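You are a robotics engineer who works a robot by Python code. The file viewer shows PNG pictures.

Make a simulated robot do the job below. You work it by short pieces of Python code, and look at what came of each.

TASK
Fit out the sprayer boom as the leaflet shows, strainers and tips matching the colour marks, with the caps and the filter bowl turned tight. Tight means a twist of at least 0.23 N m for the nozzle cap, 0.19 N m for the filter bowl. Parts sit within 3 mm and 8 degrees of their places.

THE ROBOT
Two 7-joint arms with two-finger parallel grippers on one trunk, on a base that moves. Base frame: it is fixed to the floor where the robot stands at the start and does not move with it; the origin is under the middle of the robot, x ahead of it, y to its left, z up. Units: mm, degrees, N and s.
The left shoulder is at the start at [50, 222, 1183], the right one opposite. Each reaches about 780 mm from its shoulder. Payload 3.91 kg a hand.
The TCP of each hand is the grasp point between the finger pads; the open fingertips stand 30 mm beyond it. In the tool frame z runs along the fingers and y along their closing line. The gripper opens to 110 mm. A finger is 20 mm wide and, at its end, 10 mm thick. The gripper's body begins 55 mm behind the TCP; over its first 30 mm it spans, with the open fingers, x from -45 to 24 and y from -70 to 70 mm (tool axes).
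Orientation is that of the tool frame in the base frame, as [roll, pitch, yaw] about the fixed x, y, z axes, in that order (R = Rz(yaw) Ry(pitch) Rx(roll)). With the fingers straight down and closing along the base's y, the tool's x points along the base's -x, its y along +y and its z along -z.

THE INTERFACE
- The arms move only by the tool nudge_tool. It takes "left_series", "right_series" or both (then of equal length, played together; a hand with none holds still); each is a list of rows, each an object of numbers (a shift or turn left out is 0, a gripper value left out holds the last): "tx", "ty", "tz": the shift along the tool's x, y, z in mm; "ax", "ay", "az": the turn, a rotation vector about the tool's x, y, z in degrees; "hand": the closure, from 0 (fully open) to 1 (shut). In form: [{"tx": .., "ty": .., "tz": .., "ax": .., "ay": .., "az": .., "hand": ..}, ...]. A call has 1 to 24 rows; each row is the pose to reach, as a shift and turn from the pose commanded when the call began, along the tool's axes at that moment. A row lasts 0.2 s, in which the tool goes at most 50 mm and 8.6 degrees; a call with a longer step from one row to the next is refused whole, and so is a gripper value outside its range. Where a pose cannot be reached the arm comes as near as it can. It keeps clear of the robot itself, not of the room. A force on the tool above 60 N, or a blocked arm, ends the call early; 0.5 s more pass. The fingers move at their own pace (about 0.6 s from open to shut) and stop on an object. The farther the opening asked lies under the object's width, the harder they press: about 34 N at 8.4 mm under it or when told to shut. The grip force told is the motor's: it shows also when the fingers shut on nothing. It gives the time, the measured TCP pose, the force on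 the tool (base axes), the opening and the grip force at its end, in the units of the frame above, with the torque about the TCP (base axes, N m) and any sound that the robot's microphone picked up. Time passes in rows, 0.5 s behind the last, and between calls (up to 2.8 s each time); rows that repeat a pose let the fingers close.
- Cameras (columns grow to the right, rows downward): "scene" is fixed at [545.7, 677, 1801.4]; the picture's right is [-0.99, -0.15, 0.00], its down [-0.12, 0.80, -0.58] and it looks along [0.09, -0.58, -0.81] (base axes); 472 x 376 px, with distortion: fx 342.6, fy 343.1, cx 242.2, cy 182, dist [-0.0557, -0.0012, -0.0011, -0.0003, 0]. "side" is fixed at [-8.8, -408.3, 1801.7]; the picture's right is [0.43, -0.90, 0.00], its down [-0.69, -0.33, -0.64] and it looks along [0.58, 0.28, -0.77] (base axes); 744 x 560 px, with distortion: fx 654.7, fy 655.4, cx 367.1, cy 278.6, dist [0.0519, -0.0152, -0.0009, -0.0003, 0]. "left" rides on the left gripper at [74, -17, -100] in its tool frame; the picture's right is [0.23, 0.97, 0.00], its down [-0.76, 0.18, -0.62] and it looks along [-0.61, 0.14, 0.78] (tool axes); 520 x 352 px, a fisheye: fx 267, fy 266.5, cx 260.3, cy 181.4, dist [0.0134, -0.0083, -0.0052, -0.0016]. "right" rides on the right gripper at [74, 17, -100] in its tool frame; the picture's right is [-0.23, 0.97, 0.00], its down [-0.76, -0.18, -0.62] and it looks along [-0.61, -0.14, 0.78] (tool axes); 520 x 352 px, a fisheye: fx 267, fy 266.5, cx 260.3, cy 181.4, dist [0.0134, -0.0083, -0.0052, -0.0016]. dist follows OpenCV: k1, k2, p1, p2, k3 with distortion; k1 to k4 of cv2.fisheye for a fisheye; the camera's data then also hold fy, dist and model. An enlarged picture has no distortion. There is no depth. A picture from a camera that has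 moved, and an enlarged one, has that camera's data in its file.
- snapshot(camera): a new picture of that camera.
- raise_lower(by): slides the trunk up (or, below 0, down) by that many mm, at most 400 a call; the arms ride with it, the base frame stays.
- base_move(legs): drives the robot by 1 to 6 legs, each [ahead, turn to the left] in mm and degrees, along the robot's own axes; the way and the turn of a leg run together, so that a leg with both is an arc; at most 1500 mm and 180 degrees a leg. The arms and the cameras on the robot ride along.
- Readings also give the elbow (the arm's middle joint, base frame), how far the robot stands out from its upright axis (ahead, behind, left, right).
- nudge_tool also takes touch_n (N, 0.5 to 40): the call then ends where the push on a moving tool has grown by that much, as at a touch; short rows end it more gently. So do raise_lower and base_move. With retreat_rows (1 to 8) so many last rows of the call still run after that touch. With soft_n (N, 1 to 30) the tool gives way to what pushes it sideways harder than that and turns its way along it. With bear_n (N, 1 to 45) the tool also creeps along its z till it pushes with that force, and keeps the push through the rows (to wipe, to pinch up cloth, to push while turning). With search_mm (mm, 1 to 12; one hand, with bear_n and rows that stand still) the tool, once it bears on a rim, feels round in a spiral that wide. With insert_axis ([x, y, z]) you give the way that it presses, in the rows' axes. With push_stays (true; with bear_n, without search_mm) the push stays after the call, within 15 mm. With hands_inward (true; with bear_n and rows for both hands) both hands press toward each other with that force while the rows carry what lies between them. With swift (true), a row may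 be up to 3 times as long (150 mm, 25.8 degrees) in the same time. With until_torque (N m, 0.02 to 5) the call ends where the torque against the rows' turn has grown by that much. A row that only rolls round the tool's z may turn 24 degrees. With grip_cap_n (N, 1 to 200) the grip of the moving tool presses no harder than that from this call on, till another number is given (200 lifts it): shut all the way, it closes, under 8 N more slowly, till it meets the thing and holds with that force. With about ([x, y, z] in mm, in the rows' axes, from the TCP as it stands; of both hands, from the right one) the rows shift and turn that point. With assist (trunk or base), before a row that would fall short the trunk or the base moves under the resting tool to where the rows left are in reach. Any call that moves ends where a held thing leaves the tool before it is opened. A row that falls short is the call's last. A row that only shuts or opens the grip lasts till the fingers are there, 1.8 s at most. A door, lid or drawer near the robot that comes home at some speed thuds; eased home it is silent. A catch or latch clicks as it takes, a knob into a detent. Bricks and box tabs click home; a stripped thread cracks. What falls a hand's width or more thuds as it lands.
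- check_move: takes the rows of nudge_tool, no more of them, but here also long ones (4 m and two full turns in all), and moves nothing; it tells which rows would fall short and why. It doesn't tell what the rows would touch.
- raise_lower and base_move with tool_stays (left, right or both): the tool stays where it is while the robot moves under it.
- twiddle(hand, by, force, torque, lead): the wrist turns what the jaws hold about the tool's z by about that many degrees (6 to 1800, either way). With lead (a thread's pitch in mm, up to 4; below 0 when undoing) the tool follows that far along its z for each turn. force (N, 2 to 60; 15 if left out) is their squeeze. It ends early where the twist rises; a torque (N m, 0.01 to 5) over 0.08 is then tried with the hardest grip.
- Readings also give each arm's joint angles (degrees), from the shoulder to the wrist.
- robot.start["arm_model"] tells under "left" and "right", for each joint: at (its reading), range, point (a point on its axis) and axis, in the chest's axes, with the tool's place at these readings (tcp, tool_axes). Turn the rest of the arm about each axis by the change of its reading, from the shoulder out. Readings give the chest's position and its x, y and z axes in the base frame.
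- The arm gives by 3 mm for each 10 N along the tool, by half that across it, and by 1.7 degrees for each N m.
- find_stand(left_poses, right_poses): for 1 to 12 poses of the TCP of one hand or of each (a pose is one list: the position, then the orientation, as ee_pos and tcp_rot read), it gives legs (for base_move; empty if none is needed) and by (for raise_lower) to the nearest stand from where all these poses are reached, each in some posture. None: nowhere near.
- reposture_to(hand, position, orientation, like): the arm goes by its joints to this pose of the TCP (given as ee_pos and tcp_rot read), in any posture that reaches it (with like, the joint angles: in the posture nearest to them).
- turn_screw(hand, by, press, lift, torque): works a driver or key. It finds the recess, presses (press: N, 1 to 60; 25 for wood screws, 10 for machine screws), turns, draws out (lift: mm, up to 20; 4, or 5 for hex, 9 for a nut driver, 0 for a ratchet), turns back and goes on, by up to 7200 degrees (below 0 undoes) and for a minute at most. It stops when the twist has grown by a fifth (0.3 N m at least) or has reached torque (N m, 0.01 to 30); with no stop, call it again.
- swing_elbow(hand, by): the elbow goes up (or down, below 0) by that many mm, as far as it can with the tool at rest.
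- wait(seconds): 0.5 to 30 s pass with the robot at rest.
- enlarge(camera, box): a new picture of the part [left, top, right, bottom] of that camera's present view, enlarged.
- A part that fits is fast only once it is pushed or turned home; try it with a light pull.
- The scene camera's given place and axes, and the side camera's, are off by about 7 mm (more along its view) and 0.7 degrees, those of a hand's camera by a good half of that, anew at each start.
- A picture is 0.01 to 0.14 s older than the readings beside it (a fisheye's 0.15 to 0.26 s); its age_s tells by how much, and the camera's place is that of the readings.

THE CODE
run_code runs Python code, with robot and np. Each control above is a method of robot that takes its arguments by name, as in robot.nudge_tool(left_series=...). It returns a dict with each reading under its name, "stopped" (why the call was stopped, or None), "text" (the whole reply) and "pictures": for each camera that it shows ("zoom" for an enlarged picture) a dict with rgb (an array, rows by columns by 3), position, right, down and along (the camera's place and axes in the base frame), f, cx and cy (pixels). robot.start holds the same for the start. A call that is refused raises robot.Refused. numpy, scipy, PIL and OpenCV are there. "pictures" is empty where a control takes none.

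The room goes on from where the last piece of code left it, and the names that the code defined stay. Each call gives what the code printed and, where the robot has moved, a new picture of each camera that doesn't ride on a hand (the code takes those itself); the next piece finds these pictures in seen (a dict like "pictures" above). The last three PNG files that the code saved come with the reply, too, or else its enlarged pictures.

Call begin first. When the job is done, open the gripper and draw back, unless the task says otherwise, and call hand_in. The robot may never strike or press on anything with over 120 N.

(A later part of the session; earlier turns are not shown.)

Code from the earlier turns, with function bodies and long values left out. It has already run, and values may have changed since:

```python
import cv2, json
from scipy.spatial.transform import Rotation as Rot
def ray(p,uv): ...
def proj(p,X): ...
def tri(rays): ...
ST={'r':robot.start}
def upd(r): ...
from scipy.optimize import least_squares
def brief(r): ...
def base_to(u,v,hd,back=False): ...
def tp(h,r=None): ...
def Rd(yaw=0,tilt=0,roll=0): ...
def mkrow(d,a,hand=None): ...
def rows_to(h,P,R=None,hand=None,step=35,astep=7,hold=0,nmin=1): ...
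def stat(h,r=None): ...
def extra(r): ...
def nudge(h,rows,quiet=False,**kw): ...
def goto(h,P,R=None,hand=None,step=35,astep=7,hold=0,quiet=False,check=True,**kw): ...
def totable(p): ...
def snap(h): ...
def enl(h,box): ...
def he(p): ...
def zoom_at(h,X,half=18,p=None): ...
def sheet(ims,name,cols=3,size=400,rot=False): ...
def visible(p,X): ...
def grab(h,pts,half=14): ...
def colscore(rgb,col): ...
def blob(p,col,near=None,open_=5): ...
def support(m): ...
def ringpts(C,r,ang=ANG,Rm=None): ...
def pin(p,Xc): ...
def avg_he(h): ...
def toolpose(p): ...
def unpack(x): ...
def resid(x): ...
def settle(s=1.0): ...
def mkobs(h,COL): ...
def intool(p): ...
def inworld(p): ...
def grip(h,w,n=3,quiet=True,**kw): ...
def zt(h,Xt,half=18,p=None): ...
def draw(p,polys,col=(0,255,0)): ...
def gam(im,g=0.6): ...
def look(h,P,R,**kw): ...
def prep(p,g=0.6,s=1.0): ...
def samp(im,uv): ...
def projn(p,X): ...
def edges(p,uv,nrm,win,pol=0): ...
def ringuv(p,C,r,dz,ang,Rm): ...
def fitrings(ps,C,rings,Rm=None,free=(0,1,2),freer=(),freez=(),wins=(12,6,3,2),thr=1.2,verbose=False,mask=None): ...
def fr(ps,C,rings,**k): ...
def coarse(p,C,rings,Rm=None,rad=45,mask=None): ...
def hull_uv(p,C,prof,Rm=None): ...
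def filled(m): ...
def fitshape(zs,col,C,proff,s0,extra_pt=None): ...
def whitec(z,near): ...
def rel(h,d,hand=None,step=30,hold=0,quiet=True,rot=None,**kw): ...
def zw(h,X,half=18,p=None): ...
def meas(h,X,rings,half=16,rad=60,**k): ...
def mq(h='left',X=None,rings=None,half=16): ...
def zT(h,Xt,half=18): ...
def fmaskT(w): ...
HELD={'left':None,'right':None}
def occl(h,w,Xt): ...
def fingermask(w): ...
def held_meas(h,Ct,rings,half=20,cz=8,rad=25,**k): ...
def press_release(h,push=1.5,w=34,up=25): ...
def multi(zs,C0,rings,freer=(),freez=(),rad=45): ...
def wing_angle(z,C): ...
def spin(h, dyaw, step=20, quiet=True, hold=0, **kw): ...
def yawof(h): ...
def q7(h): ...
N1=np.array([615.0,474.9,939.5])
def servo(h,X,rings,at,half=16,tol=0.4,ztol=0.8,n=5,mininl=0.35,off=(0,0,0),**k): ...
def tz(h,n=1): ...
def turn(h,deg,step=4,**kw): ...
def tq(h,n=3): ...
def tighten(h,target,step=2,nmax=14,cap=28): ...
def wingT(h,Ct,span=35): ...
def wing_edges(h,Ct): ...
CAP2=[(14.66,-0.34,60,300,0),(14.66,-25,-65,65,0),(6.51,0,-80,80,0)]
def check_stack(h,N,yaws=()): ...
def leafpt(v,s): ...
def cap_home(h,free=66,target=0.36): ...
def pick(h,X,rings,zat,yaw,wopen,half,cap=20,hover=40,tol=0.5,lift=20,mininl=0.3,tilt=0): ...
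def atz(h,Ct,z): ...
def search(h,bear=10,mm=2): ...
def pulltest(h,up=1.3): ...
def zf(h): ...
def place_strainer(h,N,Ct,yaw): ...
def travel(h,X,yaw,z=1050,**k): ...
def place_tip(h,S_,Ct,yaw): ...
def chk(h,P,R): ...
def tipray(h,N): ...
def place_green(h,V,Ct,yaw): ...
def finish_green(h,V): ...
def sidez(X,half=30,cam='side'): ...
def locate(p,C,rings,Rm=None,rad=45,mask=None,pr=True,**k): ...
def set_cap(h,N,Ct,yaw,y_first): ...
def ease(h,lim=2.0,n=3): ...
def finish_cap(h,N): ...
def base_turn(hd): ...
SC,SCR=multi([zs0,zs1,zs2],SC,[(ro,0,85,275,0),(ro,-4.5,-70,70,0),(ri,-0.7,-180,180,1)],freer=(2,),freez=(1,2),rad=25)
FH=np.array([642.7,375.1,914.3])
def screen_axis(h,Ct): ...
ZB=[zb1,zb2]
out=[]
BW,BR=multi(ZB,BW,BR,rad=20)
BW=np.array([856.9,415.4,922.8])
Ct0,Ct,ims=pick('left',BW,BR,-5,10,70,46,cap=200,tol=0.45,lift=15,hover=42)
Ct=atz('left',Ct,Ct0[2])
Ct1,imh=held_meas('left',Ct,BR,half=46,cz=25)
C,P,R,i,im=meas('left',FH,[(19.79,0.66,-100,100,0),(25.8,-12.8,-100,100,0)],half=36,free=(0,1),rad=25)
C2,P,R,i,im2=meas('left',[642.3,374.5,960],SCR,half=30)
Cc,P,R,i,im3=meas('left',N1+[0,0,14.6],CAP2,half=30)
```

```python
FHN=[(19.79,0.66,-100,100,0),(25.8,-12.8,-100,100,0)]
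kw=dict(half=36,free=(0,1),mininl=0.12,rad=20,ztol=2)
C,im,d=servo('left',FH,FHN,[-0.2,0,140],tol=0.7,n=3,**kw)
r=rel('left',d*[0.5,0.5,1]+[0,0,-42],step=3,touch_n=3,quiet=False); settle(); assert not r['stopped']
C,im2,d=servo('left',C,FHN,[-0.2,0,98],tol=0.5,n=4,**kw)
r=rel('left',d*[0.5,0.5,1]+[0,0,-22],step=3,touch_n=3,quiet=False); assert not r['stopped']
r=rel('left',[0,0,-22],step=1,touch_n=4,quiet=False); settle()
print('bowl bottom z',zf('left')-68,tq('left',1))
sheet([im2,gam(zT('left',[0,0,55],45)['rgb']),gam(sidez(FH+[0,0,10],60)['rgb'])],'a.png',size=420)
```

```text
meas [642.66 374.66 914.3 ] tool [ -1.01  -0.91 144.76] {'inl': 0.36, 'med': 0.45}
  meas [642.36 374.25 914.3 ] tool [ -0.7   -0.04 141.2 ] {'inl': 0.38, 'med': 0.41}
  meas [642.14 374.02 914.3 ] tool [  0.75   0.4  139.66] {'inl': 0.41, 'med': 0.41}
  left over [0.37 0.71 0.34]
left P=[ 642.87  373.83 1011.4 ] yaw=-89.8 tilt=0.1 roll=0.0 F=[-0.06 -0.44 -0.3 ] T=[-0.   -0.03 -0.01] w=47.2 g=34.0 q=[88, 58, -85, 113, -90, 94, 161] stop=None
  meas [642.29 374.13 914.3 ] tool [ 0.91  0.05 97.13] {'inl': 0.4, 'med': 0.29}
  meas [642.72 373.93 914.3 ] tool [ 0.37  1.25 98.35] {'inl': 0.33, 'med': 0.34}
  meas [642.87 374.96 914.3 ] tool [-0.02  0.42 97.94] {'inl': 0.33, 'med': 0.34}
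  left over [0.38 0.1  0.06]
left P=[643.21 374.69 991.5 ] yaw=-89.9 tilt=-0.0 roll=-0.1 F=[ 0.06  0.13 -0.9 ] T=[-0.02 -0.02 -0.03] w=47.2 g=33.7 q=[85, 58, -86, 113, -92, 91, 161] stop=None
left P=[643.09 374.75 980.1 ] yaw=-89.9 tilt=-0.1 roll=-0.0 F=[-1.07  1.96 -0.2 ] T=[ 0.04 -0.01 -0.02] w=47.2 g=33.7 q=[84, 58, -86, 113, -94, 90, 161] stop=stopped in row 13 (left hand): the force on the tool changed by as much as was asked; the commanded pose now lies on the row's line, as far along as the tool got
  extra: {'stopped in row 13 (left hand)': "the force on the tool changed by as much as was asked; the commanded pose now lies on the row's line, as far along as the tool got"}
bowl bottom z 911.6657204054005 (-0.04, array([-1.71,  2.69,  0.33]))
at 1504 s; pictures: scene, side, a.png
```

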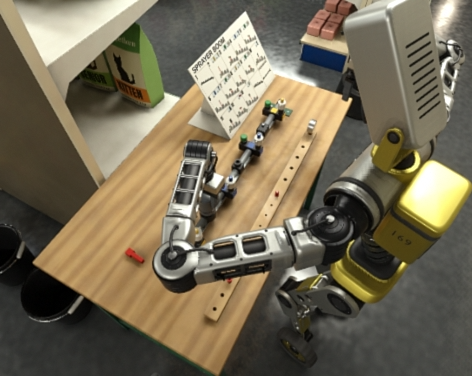

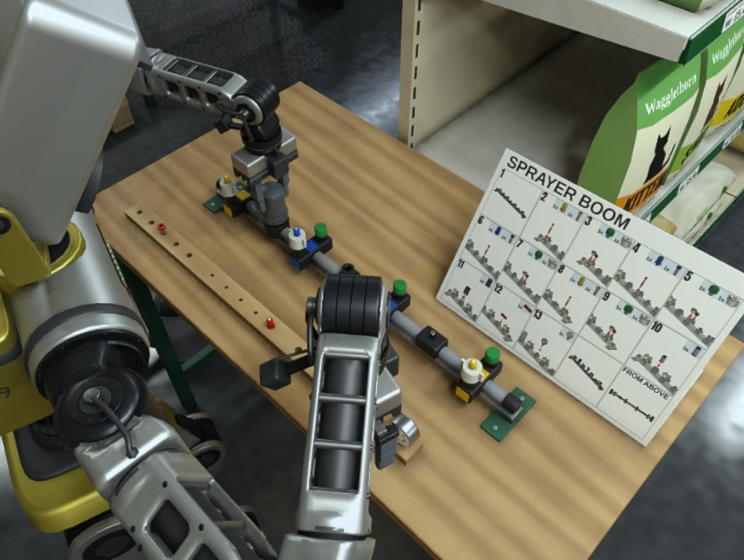

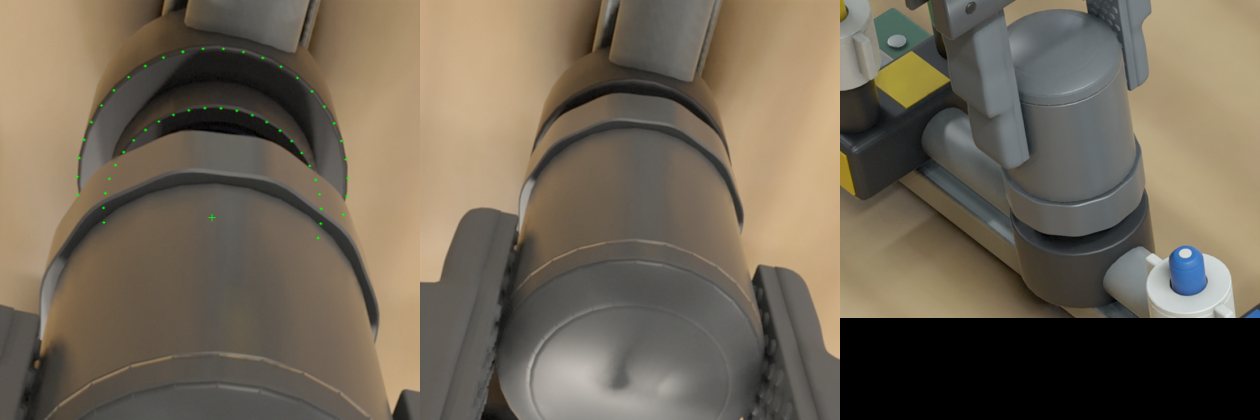

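```python
ease('left',lim=1.5)
r=nudge('left',[dict(tz=0)]*12,bear_n=6); print(r.get('heard'))
print('bowl bottom z',zf('left')-68,tq('left',1))
sheet([gam(zT('left',[0,0,55],45)['rgb']),gam(sidez(FH+[0,0,10],60)['rgb'])],'a.png',size=420)
```

```text
side force [-0.34  0.09  0.06]
left P=[643.09 374.75 980.1 ] yaw=-89.9 tilt=-0.0 roll=0.0 F=[0.16 1.11 6.2 ] T=[ 0.07  0.1  -0.04] w=47.2 g=33.9 q=[84, 58, -86, 113, -94, 90, 161] stop=None
None
bowl bottom z 911.6607760628928 (-0.02, array([-0.96,  1.12,  6.28]))
at 1509 s; pictures: scene, side, a.png
```

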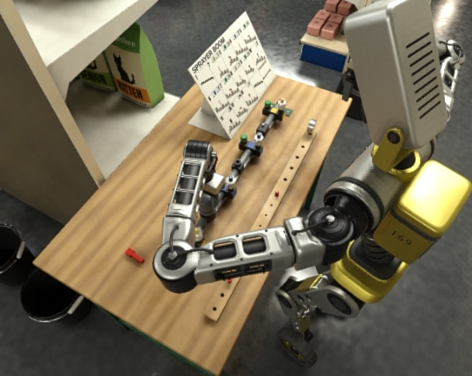

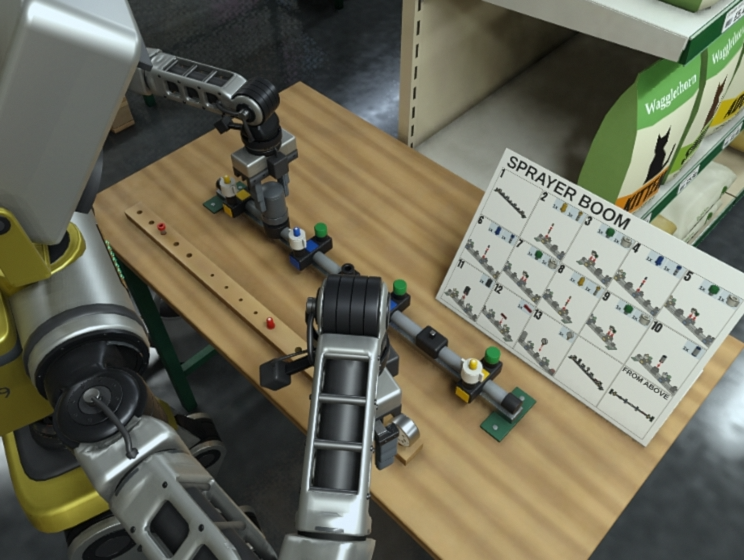

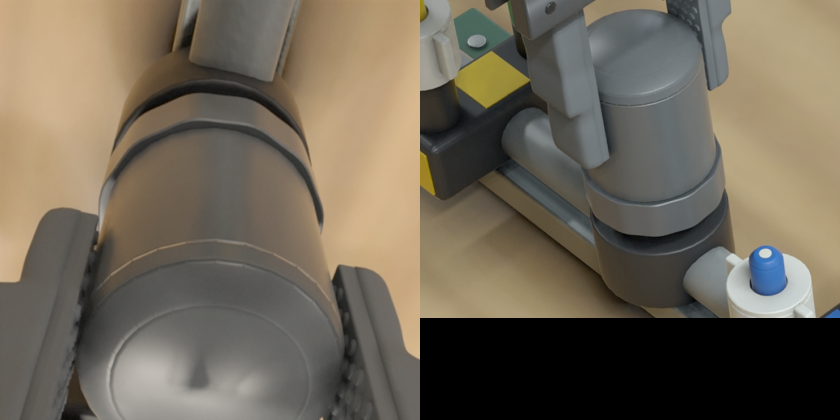

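```python
r=search('left',8,2); settle()
print('bowl bottom z',zf('left')-68,tq('left',1)); stat('left')
sheet([gam(zT('left',[0,0,55],45)['rgb']),gam(sidez(FH+[0,0,10],60)['rgb'])],'a.png',size=420)
```

```text
search: {'the left tool went since the first touch': [0.0, 0.0, -0.1], 'stopped in row 4 (left hand)': 'it sank and bears again, or is held from two sides; the commanded pose is now the measured one'} P [643.06 374.84 980.  ] meanF [-2.09, 2.39, 7.63]
bowl bottom z 910.6326153094502 (0.02, array([ 1.79, -2.34, -0.44]))
left P=[643.06 374.84 980.  ] yaw=-91.0 tilt=0.4 roll=0.2 F=[ 2.66 -1.96 -0.6 ] T=[0.04 0.06 0.02] w=47.2 g=33.9 q=[82, 59, -84, 113, -94, 90, 159] stop=None
at 1523 s; pictures: scene, side, a.png
```

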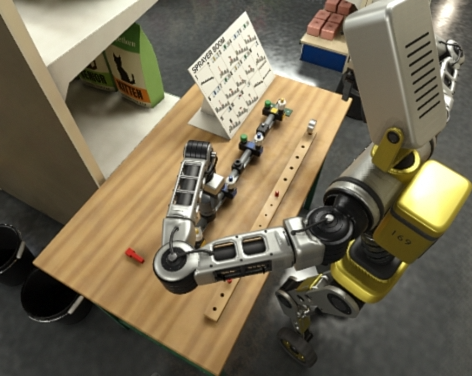

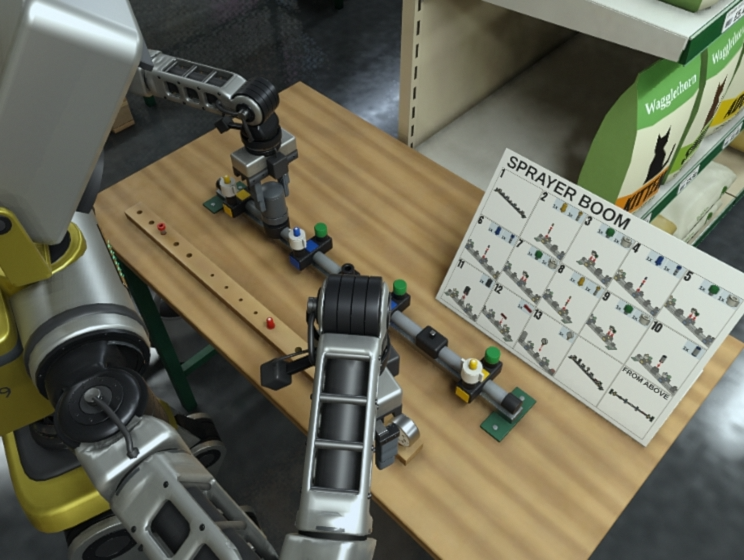

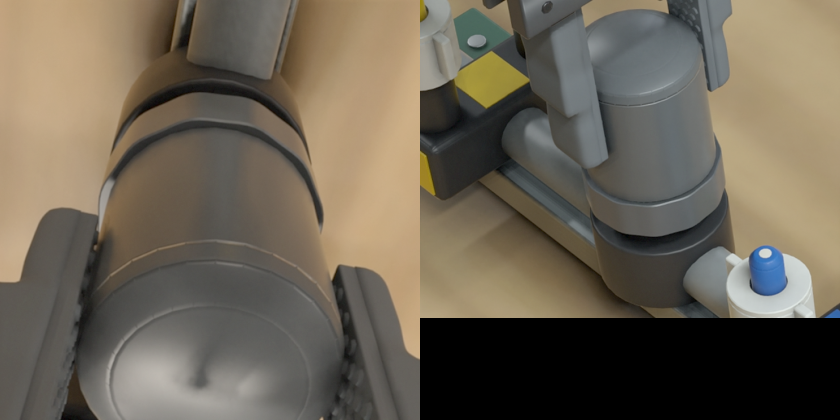

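```python
ease('left',lim=1.5)
tot=0
for k in range(4):
    q0=q7('left'); r=turn('left',min(78,q7('left')+160),step=5,bear_n=5,until_torque=0.14); tot+=q0-q7('left')
    print('   total',tot,'bottom',zf('left')-68)
    if r['stopped']: break
settle()
sheet([gam(zT('left',[0,0,55],45)['rgb']),gam(sidez(FH+[0,0,10],60)['rgb'])],'a.png',size=420)
```

```text
side force [ 0.74 -0.67 -2.36]
  turned 77.9 q7=81.6 P=[643.12 374.97 977.7 ] F=[-0.73 -1.3   6.  ] Tz=0.01 g=34.3 w=47.2 stop=
   total 77.9 bottom 909.6398619744466
  turned 77.9 q7=3.7 P=[642.55 374.15 977.1 ] F=[ 0.22 -2.25  4.8 ] Tz=0.08 g=33.4 w=47.2 stop=
   total 155.8 bottom 909.5258949192871
  turned 78.2 q7=-74.5 P=[641.25 373.93 977.6 ] F=[-1.04 -1.3   4.4 ] Tz=0.03 g=34.3 w=47.2 stop=
   total 234.0 bottom 909.6092303501771
  turned 77.7 q7=-152.2 P=[642.99 375.03 976.1 ] F=[-0.92  0.54  3.2 ] Tz=0.04 g=33.6 w=47.2 stop=
   total 311.7 bottom 908.0727513589176
at 1541 s; pictures: scene, side, a.png
```

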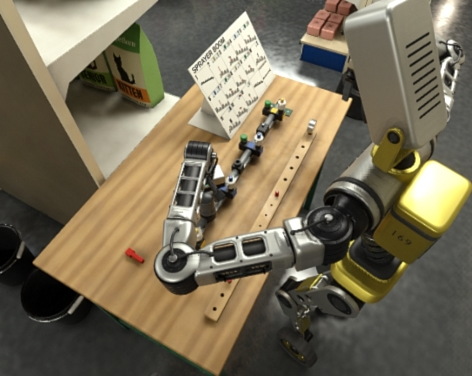

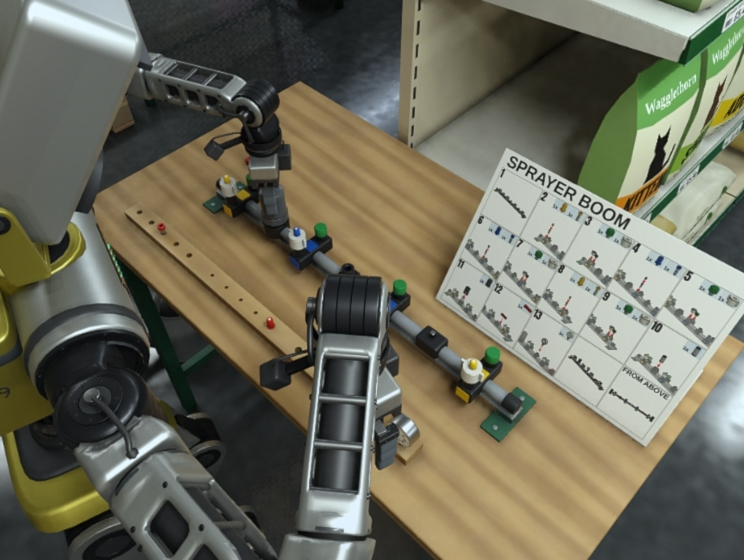

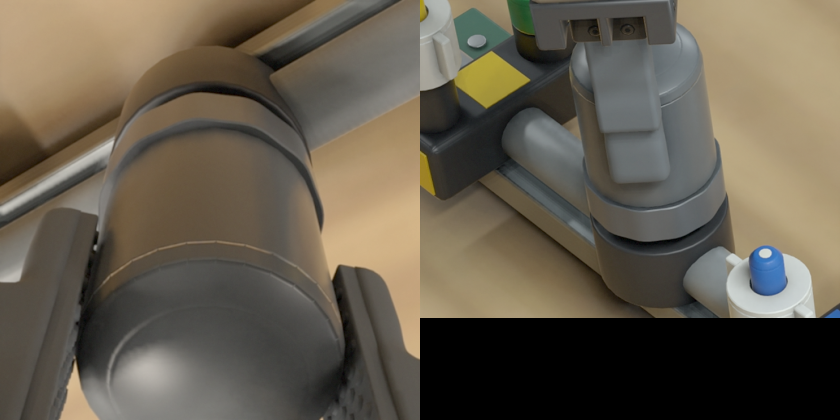

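```python
def regrip_bowl():
    rel('left',[0,0,0.8],hold=1)
    grip('left',62,n=3)
    spin('left',158-q7('left'),step=12,hold=2); settle()
    X=np.array([642.7,374.9,tp('left')[0][2]+5])
    C,im,d=servo('left',X,BR[:1]+[(23.0,-7.5,-70,70,0)],[0,0,-5],half=40,tol=0.5,ztol=2.5,n=3,rad=25,mininl=0.2,free=(0,1))
    grip('left',0,n=5); ease('left',lim=2.5); return im
def screw_on():
    global tot
    for k in range(4):
        q0=q7('left'); r=turn('left',min(78,q7('left')+160),step=5,bear_n=5,until_torque=0.14); tot+=q0-q7('left')
        print('   total',tot,'TCP z',zf('left'))
        if r['stopped']: break
    return r
im=regrip_bowl(); r=screw_on(); settle()
sheet([im,gam(zT('left',[0,0,55],45)['rgb']),gam(sidez(FH+[0,0,10],60)['rgb'])],'a.png',size=420)
```

```text
meas [642.6  376.05 980.  ] tool [ 1.34  0.03 -5.48] {'inl': 0.29, 'med': 0.18}
  meas [642.8  375.86 980.  ] tool [-1.47 -0.07 -4.7 ] {'inl': 0.0, 'med': nan}
Traceback (most recent call last):
  File "code115", line 16, in <module>
    im=regrip_bowl(); r=screw_on(); settle()
  File "code115", line 7, in regrip_bowl
    C,im,d=servo('left',X,BR[:1]+[(23.0,-7.5,-70,70,0)],[0,0,-5],half=40,tol=0.5,ztol=2.5,n=3,rad=25,mininl=0.2,free=(0,1))
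           ~~~~~^^^^^^^^^^^^^^^^^^^^^^^^^^^^^^^^^^^^^^^^^^^^^^^^^^^^^^^^^^^^^^^^^^^^^^^^^^^^^^^^^^^^^^^^^^^^^^^^^^^^^^^^^^^
  File "code44", line 5, in servo
    if i['inl']<mininl: sheet([im],'a.png',size=520); raise RuntimeError('bad fit')
                                                      ^^^^^^^^^^^^^^^^^^^^^^^^^^^^^
RuntimeError: bad fit
at 1551 s; pictures: scene, side, a.png
```

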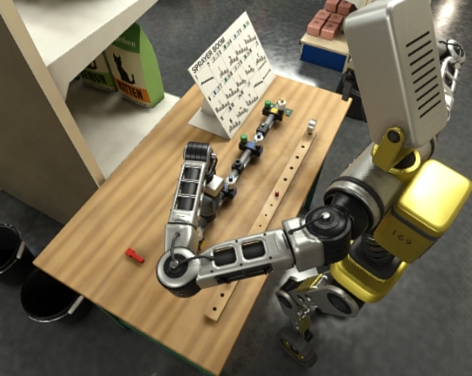

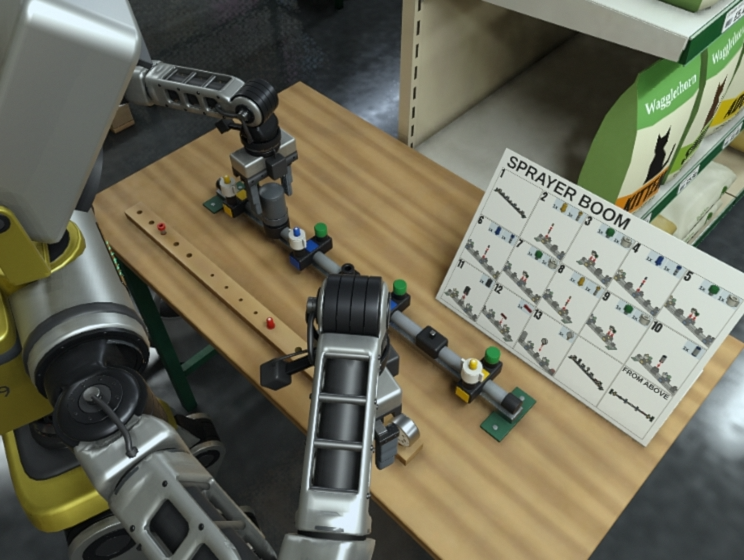

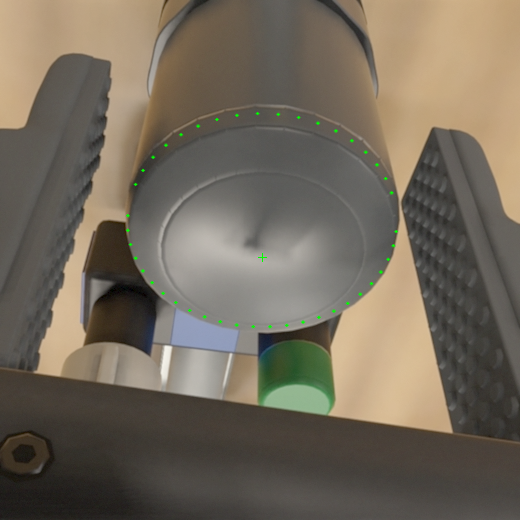

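```python
def centre_bowl():
    X=np.array([642.7,374.9,tp('left')[0][2]+5])
    C,im,d=servo('left',X,[(23.0,-5.9,75,285,0)],[0,0,-5],half=40,tol=0.55,ztol=2.5,n=4,rad=25,mininl=0.25)
    grip('left',0,n=5); ease('left',lim=2.5); return im
def regrip_bowl():
    rel('left',[0,0,0.8],hold=1); grip('left',62,n=3)
    spin('left',158-q7('left'),step=12,hold=2); settle(); return centre_bowl()
im=centre_bowl(); r=screw_on(); settle()
sheet([im,gam(zT('left',[0,0,55],45)['rgb']),gam(sidez(FH+[0,0,10],60)['rgb'])],'a.png',size=420)
```

```text
meas [642.49 381.81 976.06] tool [ 4.48 -0.71 -0.81] {'inl': 0.0, 'med': nan}
Traceback (most recent call last):
  File "code116", line 9, in <module>
    im=centre_bowl(); r=screw_on(); settle()
  File "code116", line 4, in centre_bowl
    C,im,d=servo('left',X,[(23.0,-5.9,75,285,0)],[0,0,-5],half=40,tol=0.55,ztol=2.5,n=4,rad=25,mininl=0.25)
           ~~~~~^^^^^^^^^^^^^^^^^^^^^^^^^^^^^^^^^^^^^^^^^^^^^^^^^^^^^^^^^^^^^^^^^^^^^^^^^^^^^^^^^^^^^^^^^^^
  File "code44", line 5, in servo
    if i['inl']<mininl: sheet([im],'a.png',size=520); raise RuntimeError('bad fit')
                                                      ^^^^^^^^^^^^^^^^^^^^^^^^^^^^^
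RuntimeError: bad fit
at 1551 s; pictures: a.png
```

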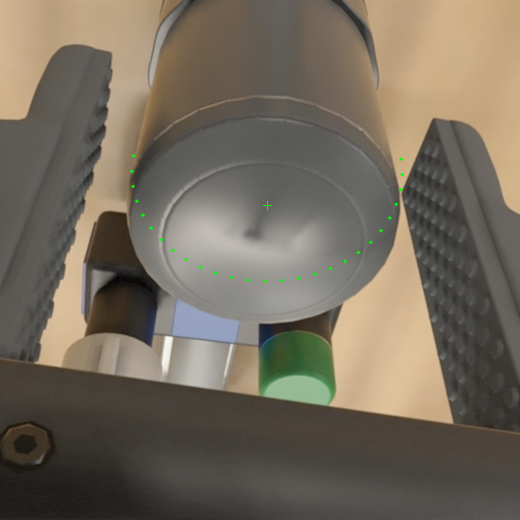

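```python
HELD['left']=None
im=centre_bowl(); r=screw_on(); settle()
sheet([im,gam(zT('left',[0,0,55],45)['rgb']),gam(sidez(FH+[0,0,10],60)['rgb'])],'a.png',size=420)
```

```text
meas [642.86 375.47 980.87] tool [-1.86  0.   -5.57] {'inl': 0.62, 'med': 0.27}
  meas [643.1  375.22 981.4 ] tool [ 0.24  0.56 -5.51] {'inl': 0.51, 'med': 0.22}
  meas [641.74 374.8  982.1 ] tool [-0.53 -0.24 -4.38] {'inl': 0.57, 'med': 0.25}
  left over [-0.44 -0.28 -0.62]
  side force [0.04 0.28 0.18]
  turned 77.8 q7=79.3 P=[642.58 374.37 975.7 ] F=[ 0.73 -0.29  4.1 ] Tz=0.04 g=34.2 w=46.8 stop=
   total 389.5 TCP z 976.0284863980933
  turned 77.8 q7=1.5 P=[642.46 374.12 975.2 ] F=[ 1.11 -0.79  6.  ] Tz=0.04 g=33.9 w=46.8 stop=
   total 467.3 TCP z 975.7250560203042
  turned 78.2 q7=-76.7 P=[643.15 374.56 976.5 ] F=[-1.14 -0.7   5.1 ] Tz=0.05 g=33.6 w=46.8 stop=
   total 545.5 TCP z 975.4599784816836
  turned 77.3 q7=-154.0 P=[644.01 374.84 974.5 ] F=[-0.28 -0.41  4.1 ] Tz=0.02 g=34.1 w=46.8 stop=
   total 622.8 TCP z 974.515050929826
at 1572 s; pictures: scene, side, a.png
```

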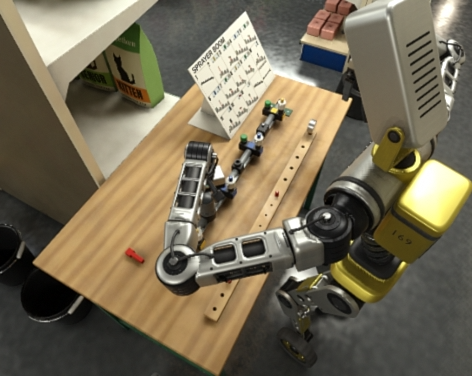

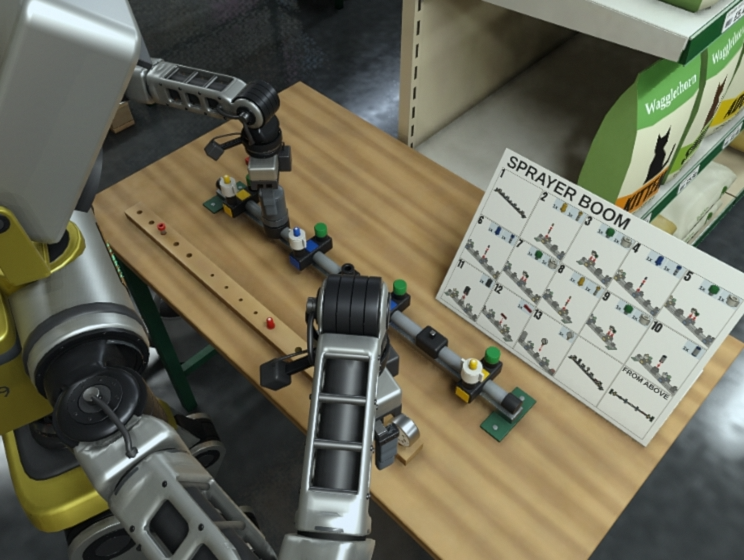

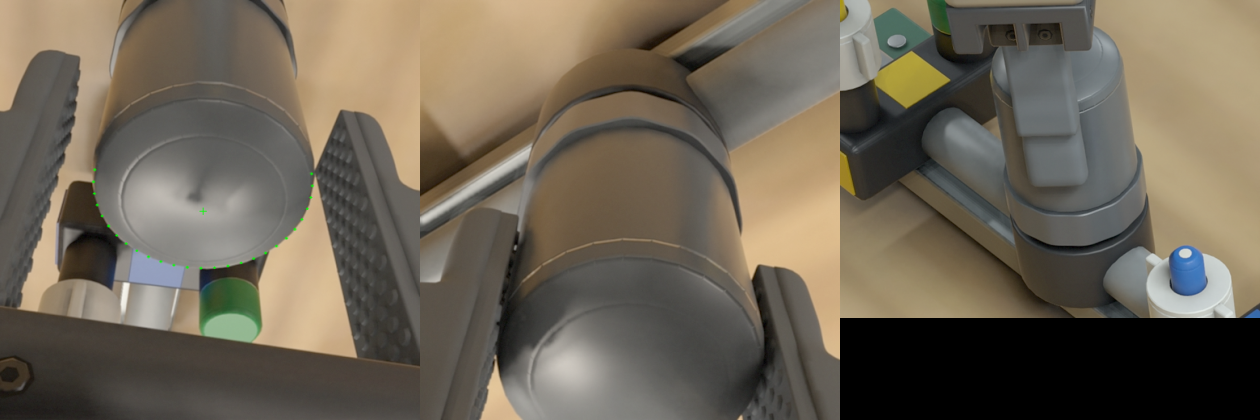

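```python
im=regrip_bowl(); r=screw_on(); settle(); print(tq('left'))
sheet([gam(zT('left',[0,0,55],45)['rgb']),gam(sidez(FH+[0,0,10],60)['rgb'])],'a.png',size=420)
```

```text
meas [641.86 374.39 978.88] tool [-0.31  0.49 -5.25] {'inl': 0.7, 'med': 0.22}
  left over [ 0.31 -0.13  0.25]
  side force [-0.17  0.02  2.7 ]
  turned 77.6 q7=79.2 P=[642.08 374.31 972.7 ] F=[-2.02  1.01  5.2 ] Tz=0.05 g=34.2 w=46.6 stop=
   total 700.4 TCP z 972.3916792722873
  turned 78.1 q7=1.1 P=[643.37 373.58 972.6 ] F=[-1.55 -0.09  4.6 ] Tz=0.04 g=33.8 w=46.6 stop=
   total 778.5 TCP z 972.3849095269542
  turned 77.8 q7=-76.7 P=[642.23 374.78 971.4 ] F=[-0.6  -0.41  5.4 ] Tz=0.04 g=33.7 w=46.6 stop=
   total 856.3 TCP z 971.396729500417
  turned 77.7 q7=-154.4 P=[642.74 375.79 971.8 ] F=[-2.37  2.37  4.6 ] Tz=0.02 g=33.8 w=46.6 stop=
   total 934.0 TCP z 971.584471018002
(0.04, array([-3.14,  1.17,  4.8 ]))
at 1602 s; pictures: scene, side, a.png
```

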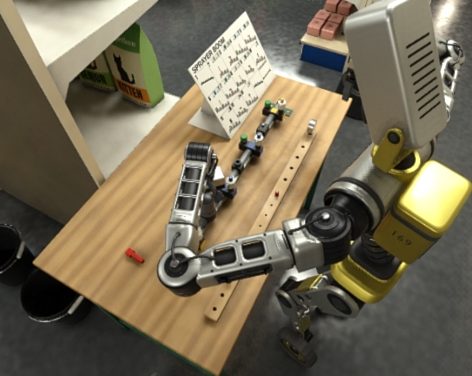

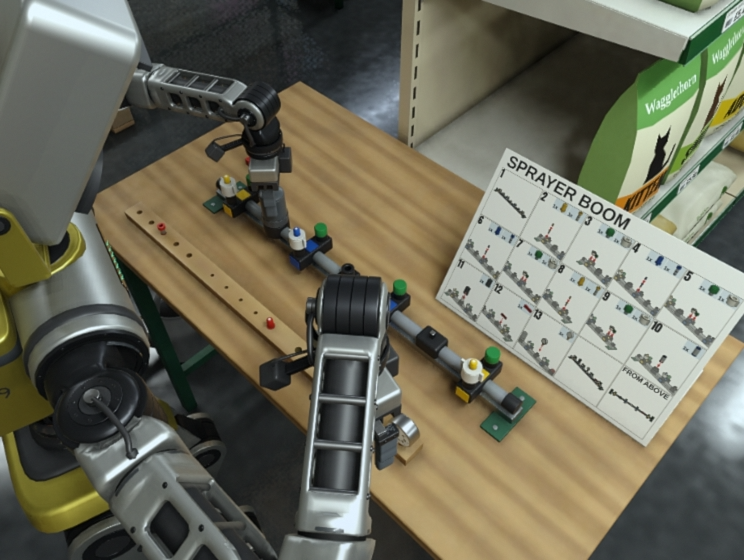

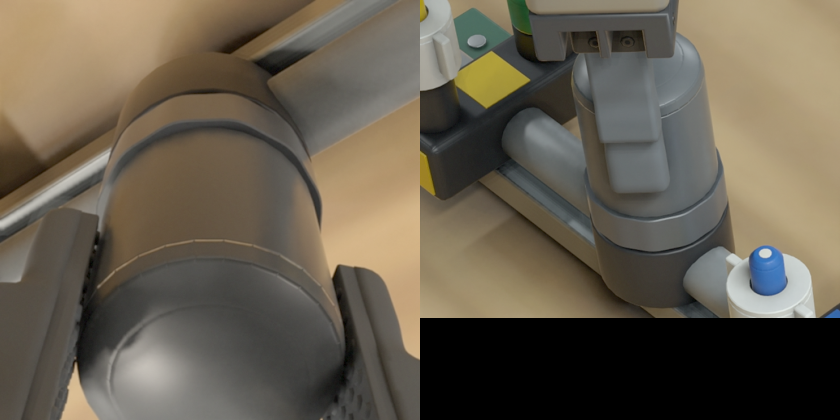

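```python
im=regrip_bowl()
for k in range(6):
    q0=q7('left'); r=turn('left',min(50,q7('left')+160),step=2.5,bear_n=4,until_torque=0.12); tot+=q0-q7('left')
    print('   total',tot,'TCP z',zf('left'))
    if r['stopped'] or r['left_torque'][2]>0.12: break
print(tq('left'))
sheet([gam(zT('left',[0,0,55],45)['rgb']),gam(sidez(FH+[0,0,10],60)['rgb'])],'a.png',size=420)
```

```text
meas [642.04 374.44 975.4 ] tool [-0.09 -0.3  -6.07] {'inl': 0.6, 'med': 0.29}
  left over [-0.49 -0.02  1.07]
  side force [-0.16  0.43 -0.13]
  turned 49.8 q7=106.7 P=[641.63 375.   970.1 ] F=[0.16 1.11 5.4 ] Tz=0.08 g=33.8 w=46.6 stop=
   total 983.8 TCP z 968.8828548850656
  turned 49.7 q7=57.0 P=[642.93 374.59 969.  ] F=[-0.47  0.16  4.4 ] Tz=0.01 g=34.2 w=46.6 stop=
   total 1033.5 TCP z 968.5466432718279
  turned 25.6 q7=31.4 P=[642.99 374.72 968.8 ] F=[ 0.35 -0.1   0.7 ] Tz=-0.12 g=33.7 w=46.6 stop=stopped in row 11 (left hand): the torque grew by the amount asked; the commanded pose is now the measured one
   total 1059.1 TCP z 968.7763634753799
(-0.17, array([0.2 , 0.17, 0.11]))
at 1625 s; pictures: scene, side, a.png
```

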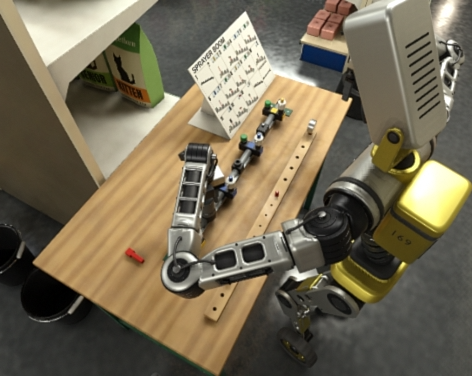

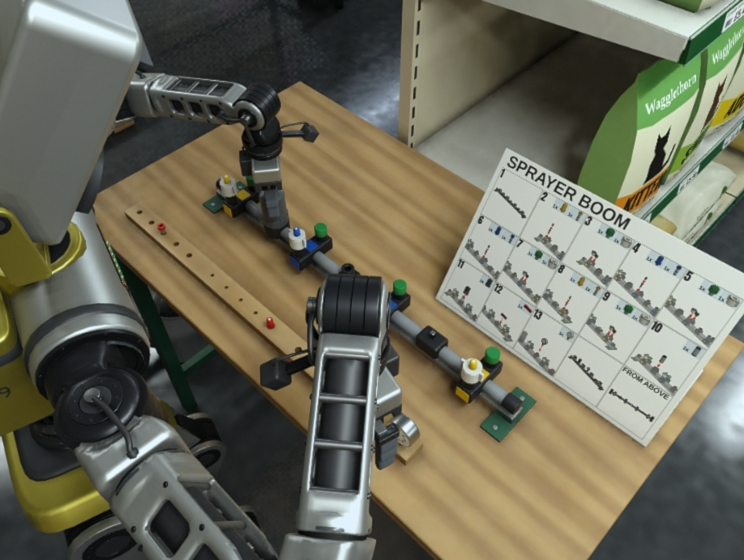

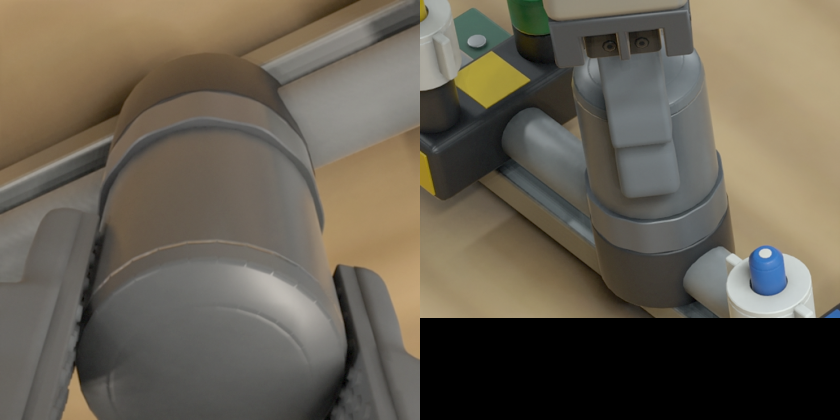

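```python
r=upd(robot.nudge_tool(left_series=[dict(az=0.4)]*3)); t0=tq('left')[0]; print(t0)
for k in range(4):
    t0=ST['r']['left_torque'][2] if k else t0
    q0=q7('left'); r=turn('left',12,step=0.6,until_torque=float(max(0.06,0.31-t0))); tot+=q0-q7('left')
    print('   total',tot)
    if r['stopped']: break
print(tq('left'))
zA=zT('left',[0,0,45],45)
sheet([gam(zA['rgb']),gam(sidez(FH+[0,0,10],60)['rgb'])],'a.png',size=420)
```

```text
-0.02666666666666667
  turned 11.2 q7=20.2 P=[643.09 374.75 968.7 ] F=[-0.6  -0.41 -0.2 ] Tz=0.31 g=34.1 w=46.6 stop=
   total 1070.3
  turned 7.6 q7=12.6 P=[643.12 374.65 968.7 ] F=[-0.16 -0.16 -0.5 ] Tz=0.09 g=33.9 w=46.7 stop=stopped in row 15 (left hand): the torque grew by the amount asked; the commanded pose is now the measured one
   total 1077.8999999999999
(0.04, array([-0.36,  0.01, -0.05]))
at 1639 s; pictures: scene, side, a.png
```

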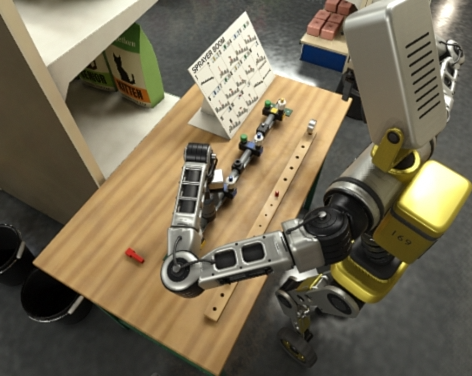

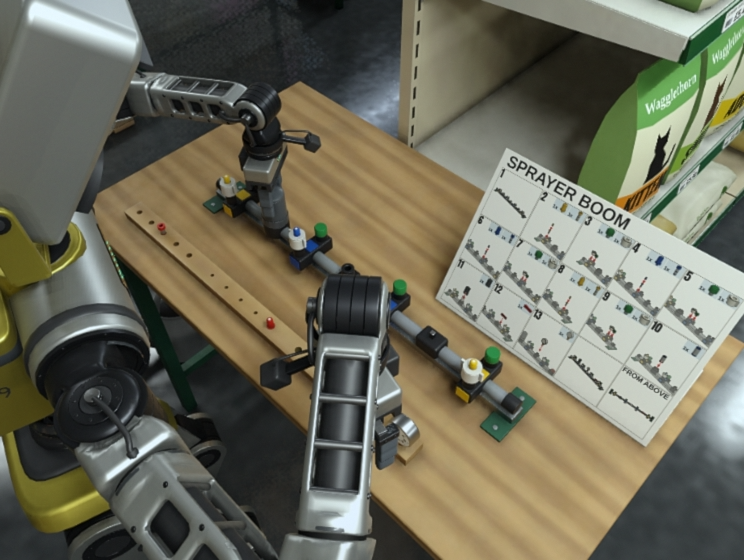

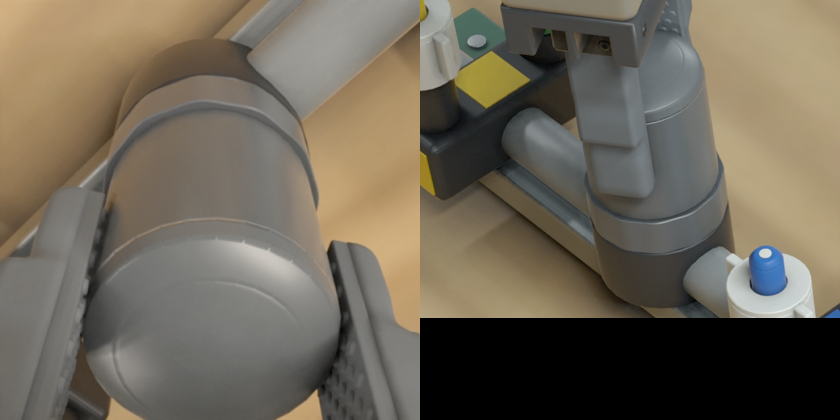

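```python
grip('left',66,n=3); rel('left',[0,0,70],step=10,hold=1); rel('left',[0,0,20],hold=1); settle()
C,P,R,i,im=meas('left',[642.7,374.9,975],BR[:1],half=40)
HD=np.array([775,588,862.]); ZH=[]
travel('left',HD,90,1060)
for P,yaw in [([775,580,985],90),([765,588,985],15),([775,588,985],170)]:
    p=look('left',P,Rd(yaw),quiet=True,hand=0.1); ZH.append(zw('left',HD,48,p))
stat('left'); sheet([gam(z['rgb'],0.8) for z in ZH],'a.png',size=520,cols=2)
```

```text
meas [641.93 376.21 973.01] tool [-1.07  0.2  84.55] {'inl': 0.6, 'med': 0.21}
left P=[774.04 587.14 985.2 ] yaw=170.1 tilt=-0.0 roll=0.0 F=[-0.13 -0.89 -0.8 ] T=[ 0.03 -0.01  0.01] w=99.7 g=0.0 q=[75, 66, -71, 72, -97, 94, 11] stop=None
at 1658 s; pictures: scene, side, a.png
```

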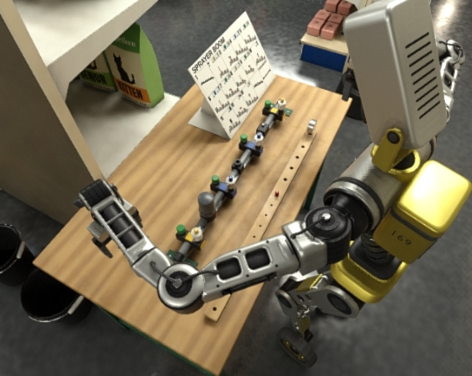

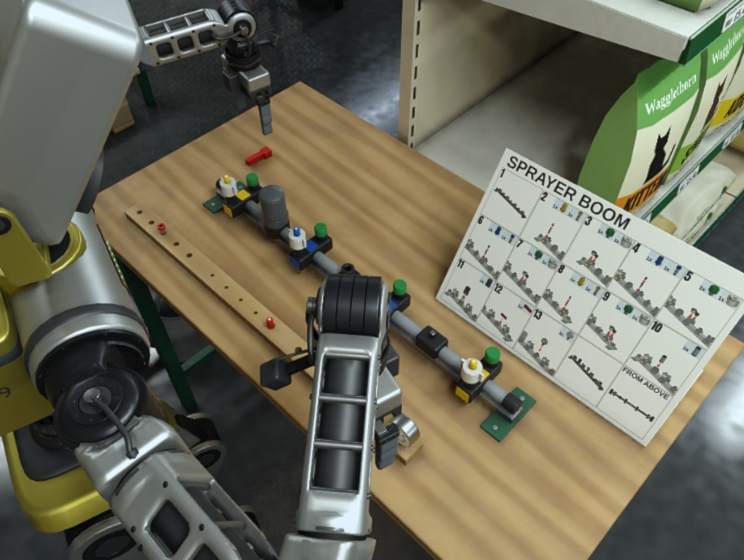

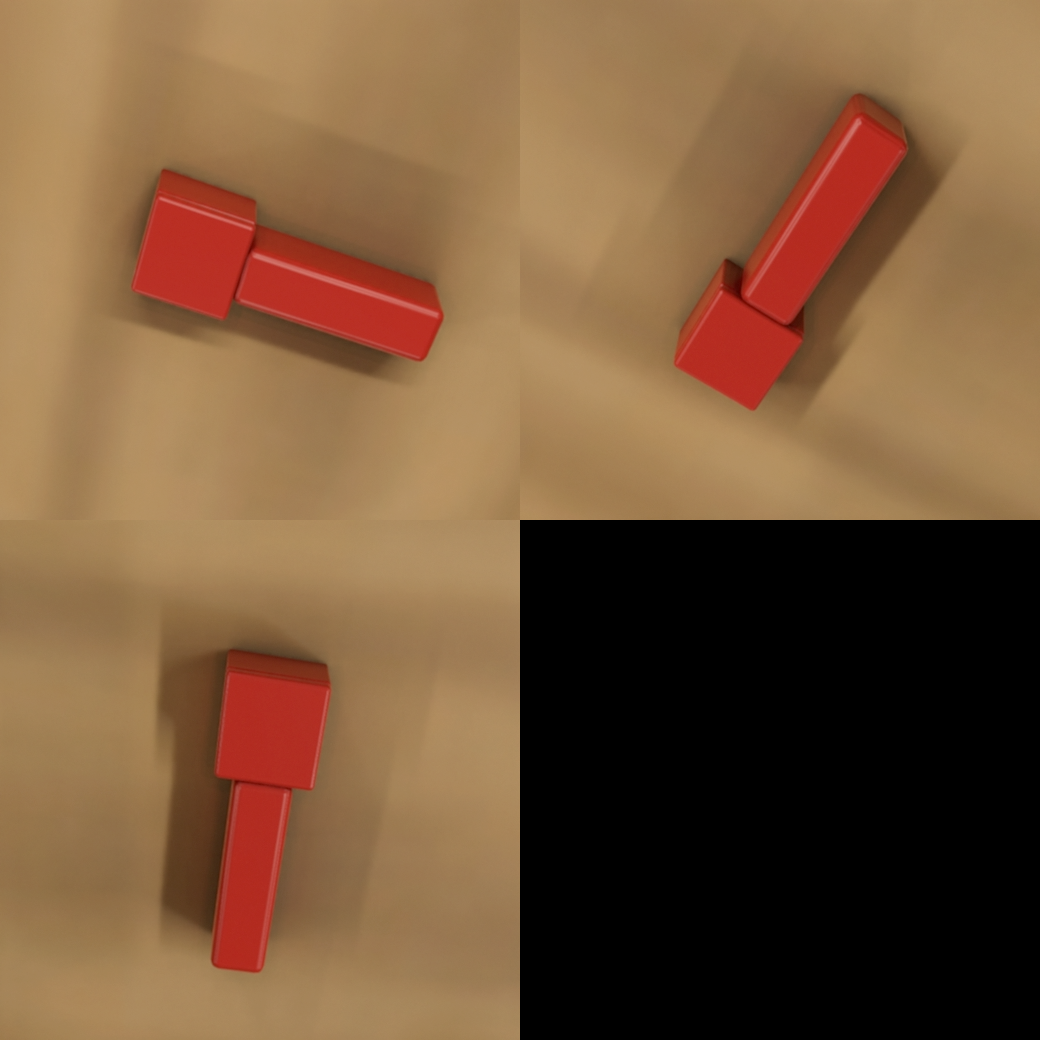

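```python
cor={'A':[(160,193),(155,363),(330,164)],'B':[(255,221),(202,287),(312,269)],'C':[(226,319),(282,338),(216,257)],'D':[(133,290),(233,409),(226,152)],'E':[(442,318),(340,113),(262,451)],'F':[(423,360),(386,145),(212,446)]}
Q={}
for k_,uvs in cor.items():
    Q[k_],e=tri([ray(z,uv) for z,uv in zip(ZH,uvs)]); print(k_,Q[k_],e)
HC=np.mean([Q[k_] for k_ in 'ABCD'],0); LE=(Q['E']+Q['F'])/2; print(HC,LE-HC,np.degrees(np.arctan2(*(LE-HC)[1::-1])))
def Rz(a): return Rot.from_euler('z',a,degrees=True).as_matrix()
def fitsegs(p,C,yaw,segf,s0=(),free=(0,1,2,3),Rm=None,wins=(12,6,3,2),mask=None,thr=1.2,frees=False):
    """segf(s,camdir)-> list of (a,b,pol,outward) in the object frame (z up)"""
    Rm=np.eye(3) if Rm is None else Rm; x=np.r_[C,yaw,s0].astype(float); idx=list(free)+(list(range(4,len(x))) if frees else [])
    def pts(x):
        R=Rm@Rz(x[3]); out=[]
        for a,b,pol,o in segf(x[4:],cd):
            t=np.linspace(0,1,NS[len(out)] if NS else int(np.linalg.norm(np.subtract(b,a))/0.7)+2)[:,None]
            out.append((x[:3]+(np.array(a)*(1-t)+np.array(b)*t)@R.T,pol,R@np.array(o,float)))
        return out
    cd=(Rm@Rz(x[3])).T@(p['position']-x[:3]); NS=[]; NS=[len(q[0]) for q in pts(x)]
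    for win in wins:
        data=[]
        for j,(X,pol,o) in enumerate(pts(x)):
            uv=projn(p,X); tg=uv[-1]-uv[0]; n=np.array([tg[1],-tg[0]])/np.linalg.norm(tg); n*=np.sign(n@(proj(p,X[0]+o)-uv[0]))
            n=np.tile(n,(len(uv),1)); e,g=edges(p,uv,n,win,pol); ok=g>thr
            if mask is not None: ok&=mask(p,X)
            data.append((ok,e,n,np.minimum(1,g/4)))
        def f(dx):
            y=x.copy(); y[idx]+=dx
            return np.concatenate([(w*((projn(p,X)-e)*n).sum(1))[ok] for (X,_,_),(ok,e,n,w) in zip(pts(y),data)]+[0.02*dx])
        s=least_squares(f,np.zeros(len(idx)),loss='cauchy',f_scale=max(0.6,win/4)); x[idx]+=s.x
    res=s.fun[:-len(idx)]; info=dict(inl=round(float((np.abs(res)<1).sum()/sum(NS)),2),med=round(float(np.median(np.abs(res))),2))
    q=dict(p); q['rgb']=gam(p['rgb']); im=draw(q,[[x[:3]]])
    for X,_,_ in pts(x):
        for u in projn(p,X): cv2.circle(im,(int(u[0]*16),int(u[1]*16)),14,(0,255,0),-1,cv2.LINE_AA,4)
    return x,info,im
def boxsil(x0,x1,y0,y1,z0,z1,cd,skip=(),m=1.5,rr=0.4):
    out=[]
    for nm,val,ax,sg in (('x0',x0,0,-1),('x1',x1,0,1),('y0',y0,1,-1),('y1',y1,1,1)):
        if nm in skip: continue
        z=z0+rr if (cd[ax]-val)*sg>0 else z1-rr
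        if ax==0: out.append(((val,y0+m,z),(val,y1-m,z),0,(sg,0,0)))
        else: out.append(((x0+m,val,z),(x1-m,val,z),0,(0,sg,0)))
    return out
# object x = along the lever; origin = hub top centre
def hseg(s,cd): return boxsil(-s[0],s[0],-s[1],s[1],-s[2],0,cd,skip=('x1',))+boxsil(s[0]+3,s[4],-s[3],s[3],-s[2],0,cd,skip=('x0',))
hy=np.degrees(np.arctan2(*(LE-HC)[1::-1])); ims=[]
for z in ZH:
    x,i,im=fitsegs(z,HC,hy,hseg,[10,10,HC[2]-850.5,6,np.linalg.norm((LE-HC)[:2])],free=(0,1,3),frees=True); print(x,i); ims.append(im)
sheet(ims,'a.png',size=440)
```

```text
A [798.75 575.48 865.2 ] [1.47 0.93 0.78]
B [779.55 577.06 865.06] [1.47 0.97 0.92]
C [781.2  596.19 866.77] [1.13 0.77 0.82]
D [800.39 594.66 866.29] [1.13 0.86 0.95]
E [738.87 585.7  866.2 ] [0.8  0.41 0.47]
F [739.58 596.07 865.58] [1.08 0.75 0.9 ]
[789.97 585.85 865.83] [-50.75   5.04   0.06] 174.3286220591546
[809.64 583.71 865.83 174.27 -10.49   9.64  17.65   5.42  71.86] {'inl': 0.43, 'med': 0.12}
[779.51 586.62 865.83 174.33  21.72  10.44   9.68   6.32  41.22] {'inl': 0.8, 'med': 0.04}
[850.39 581.39 865.83 174.45 -38.92   9.56 -33.07   6.44 111.95] {'inl': 0.28, 'med': 0.05}
at 1658 s; pictures: a.png
```

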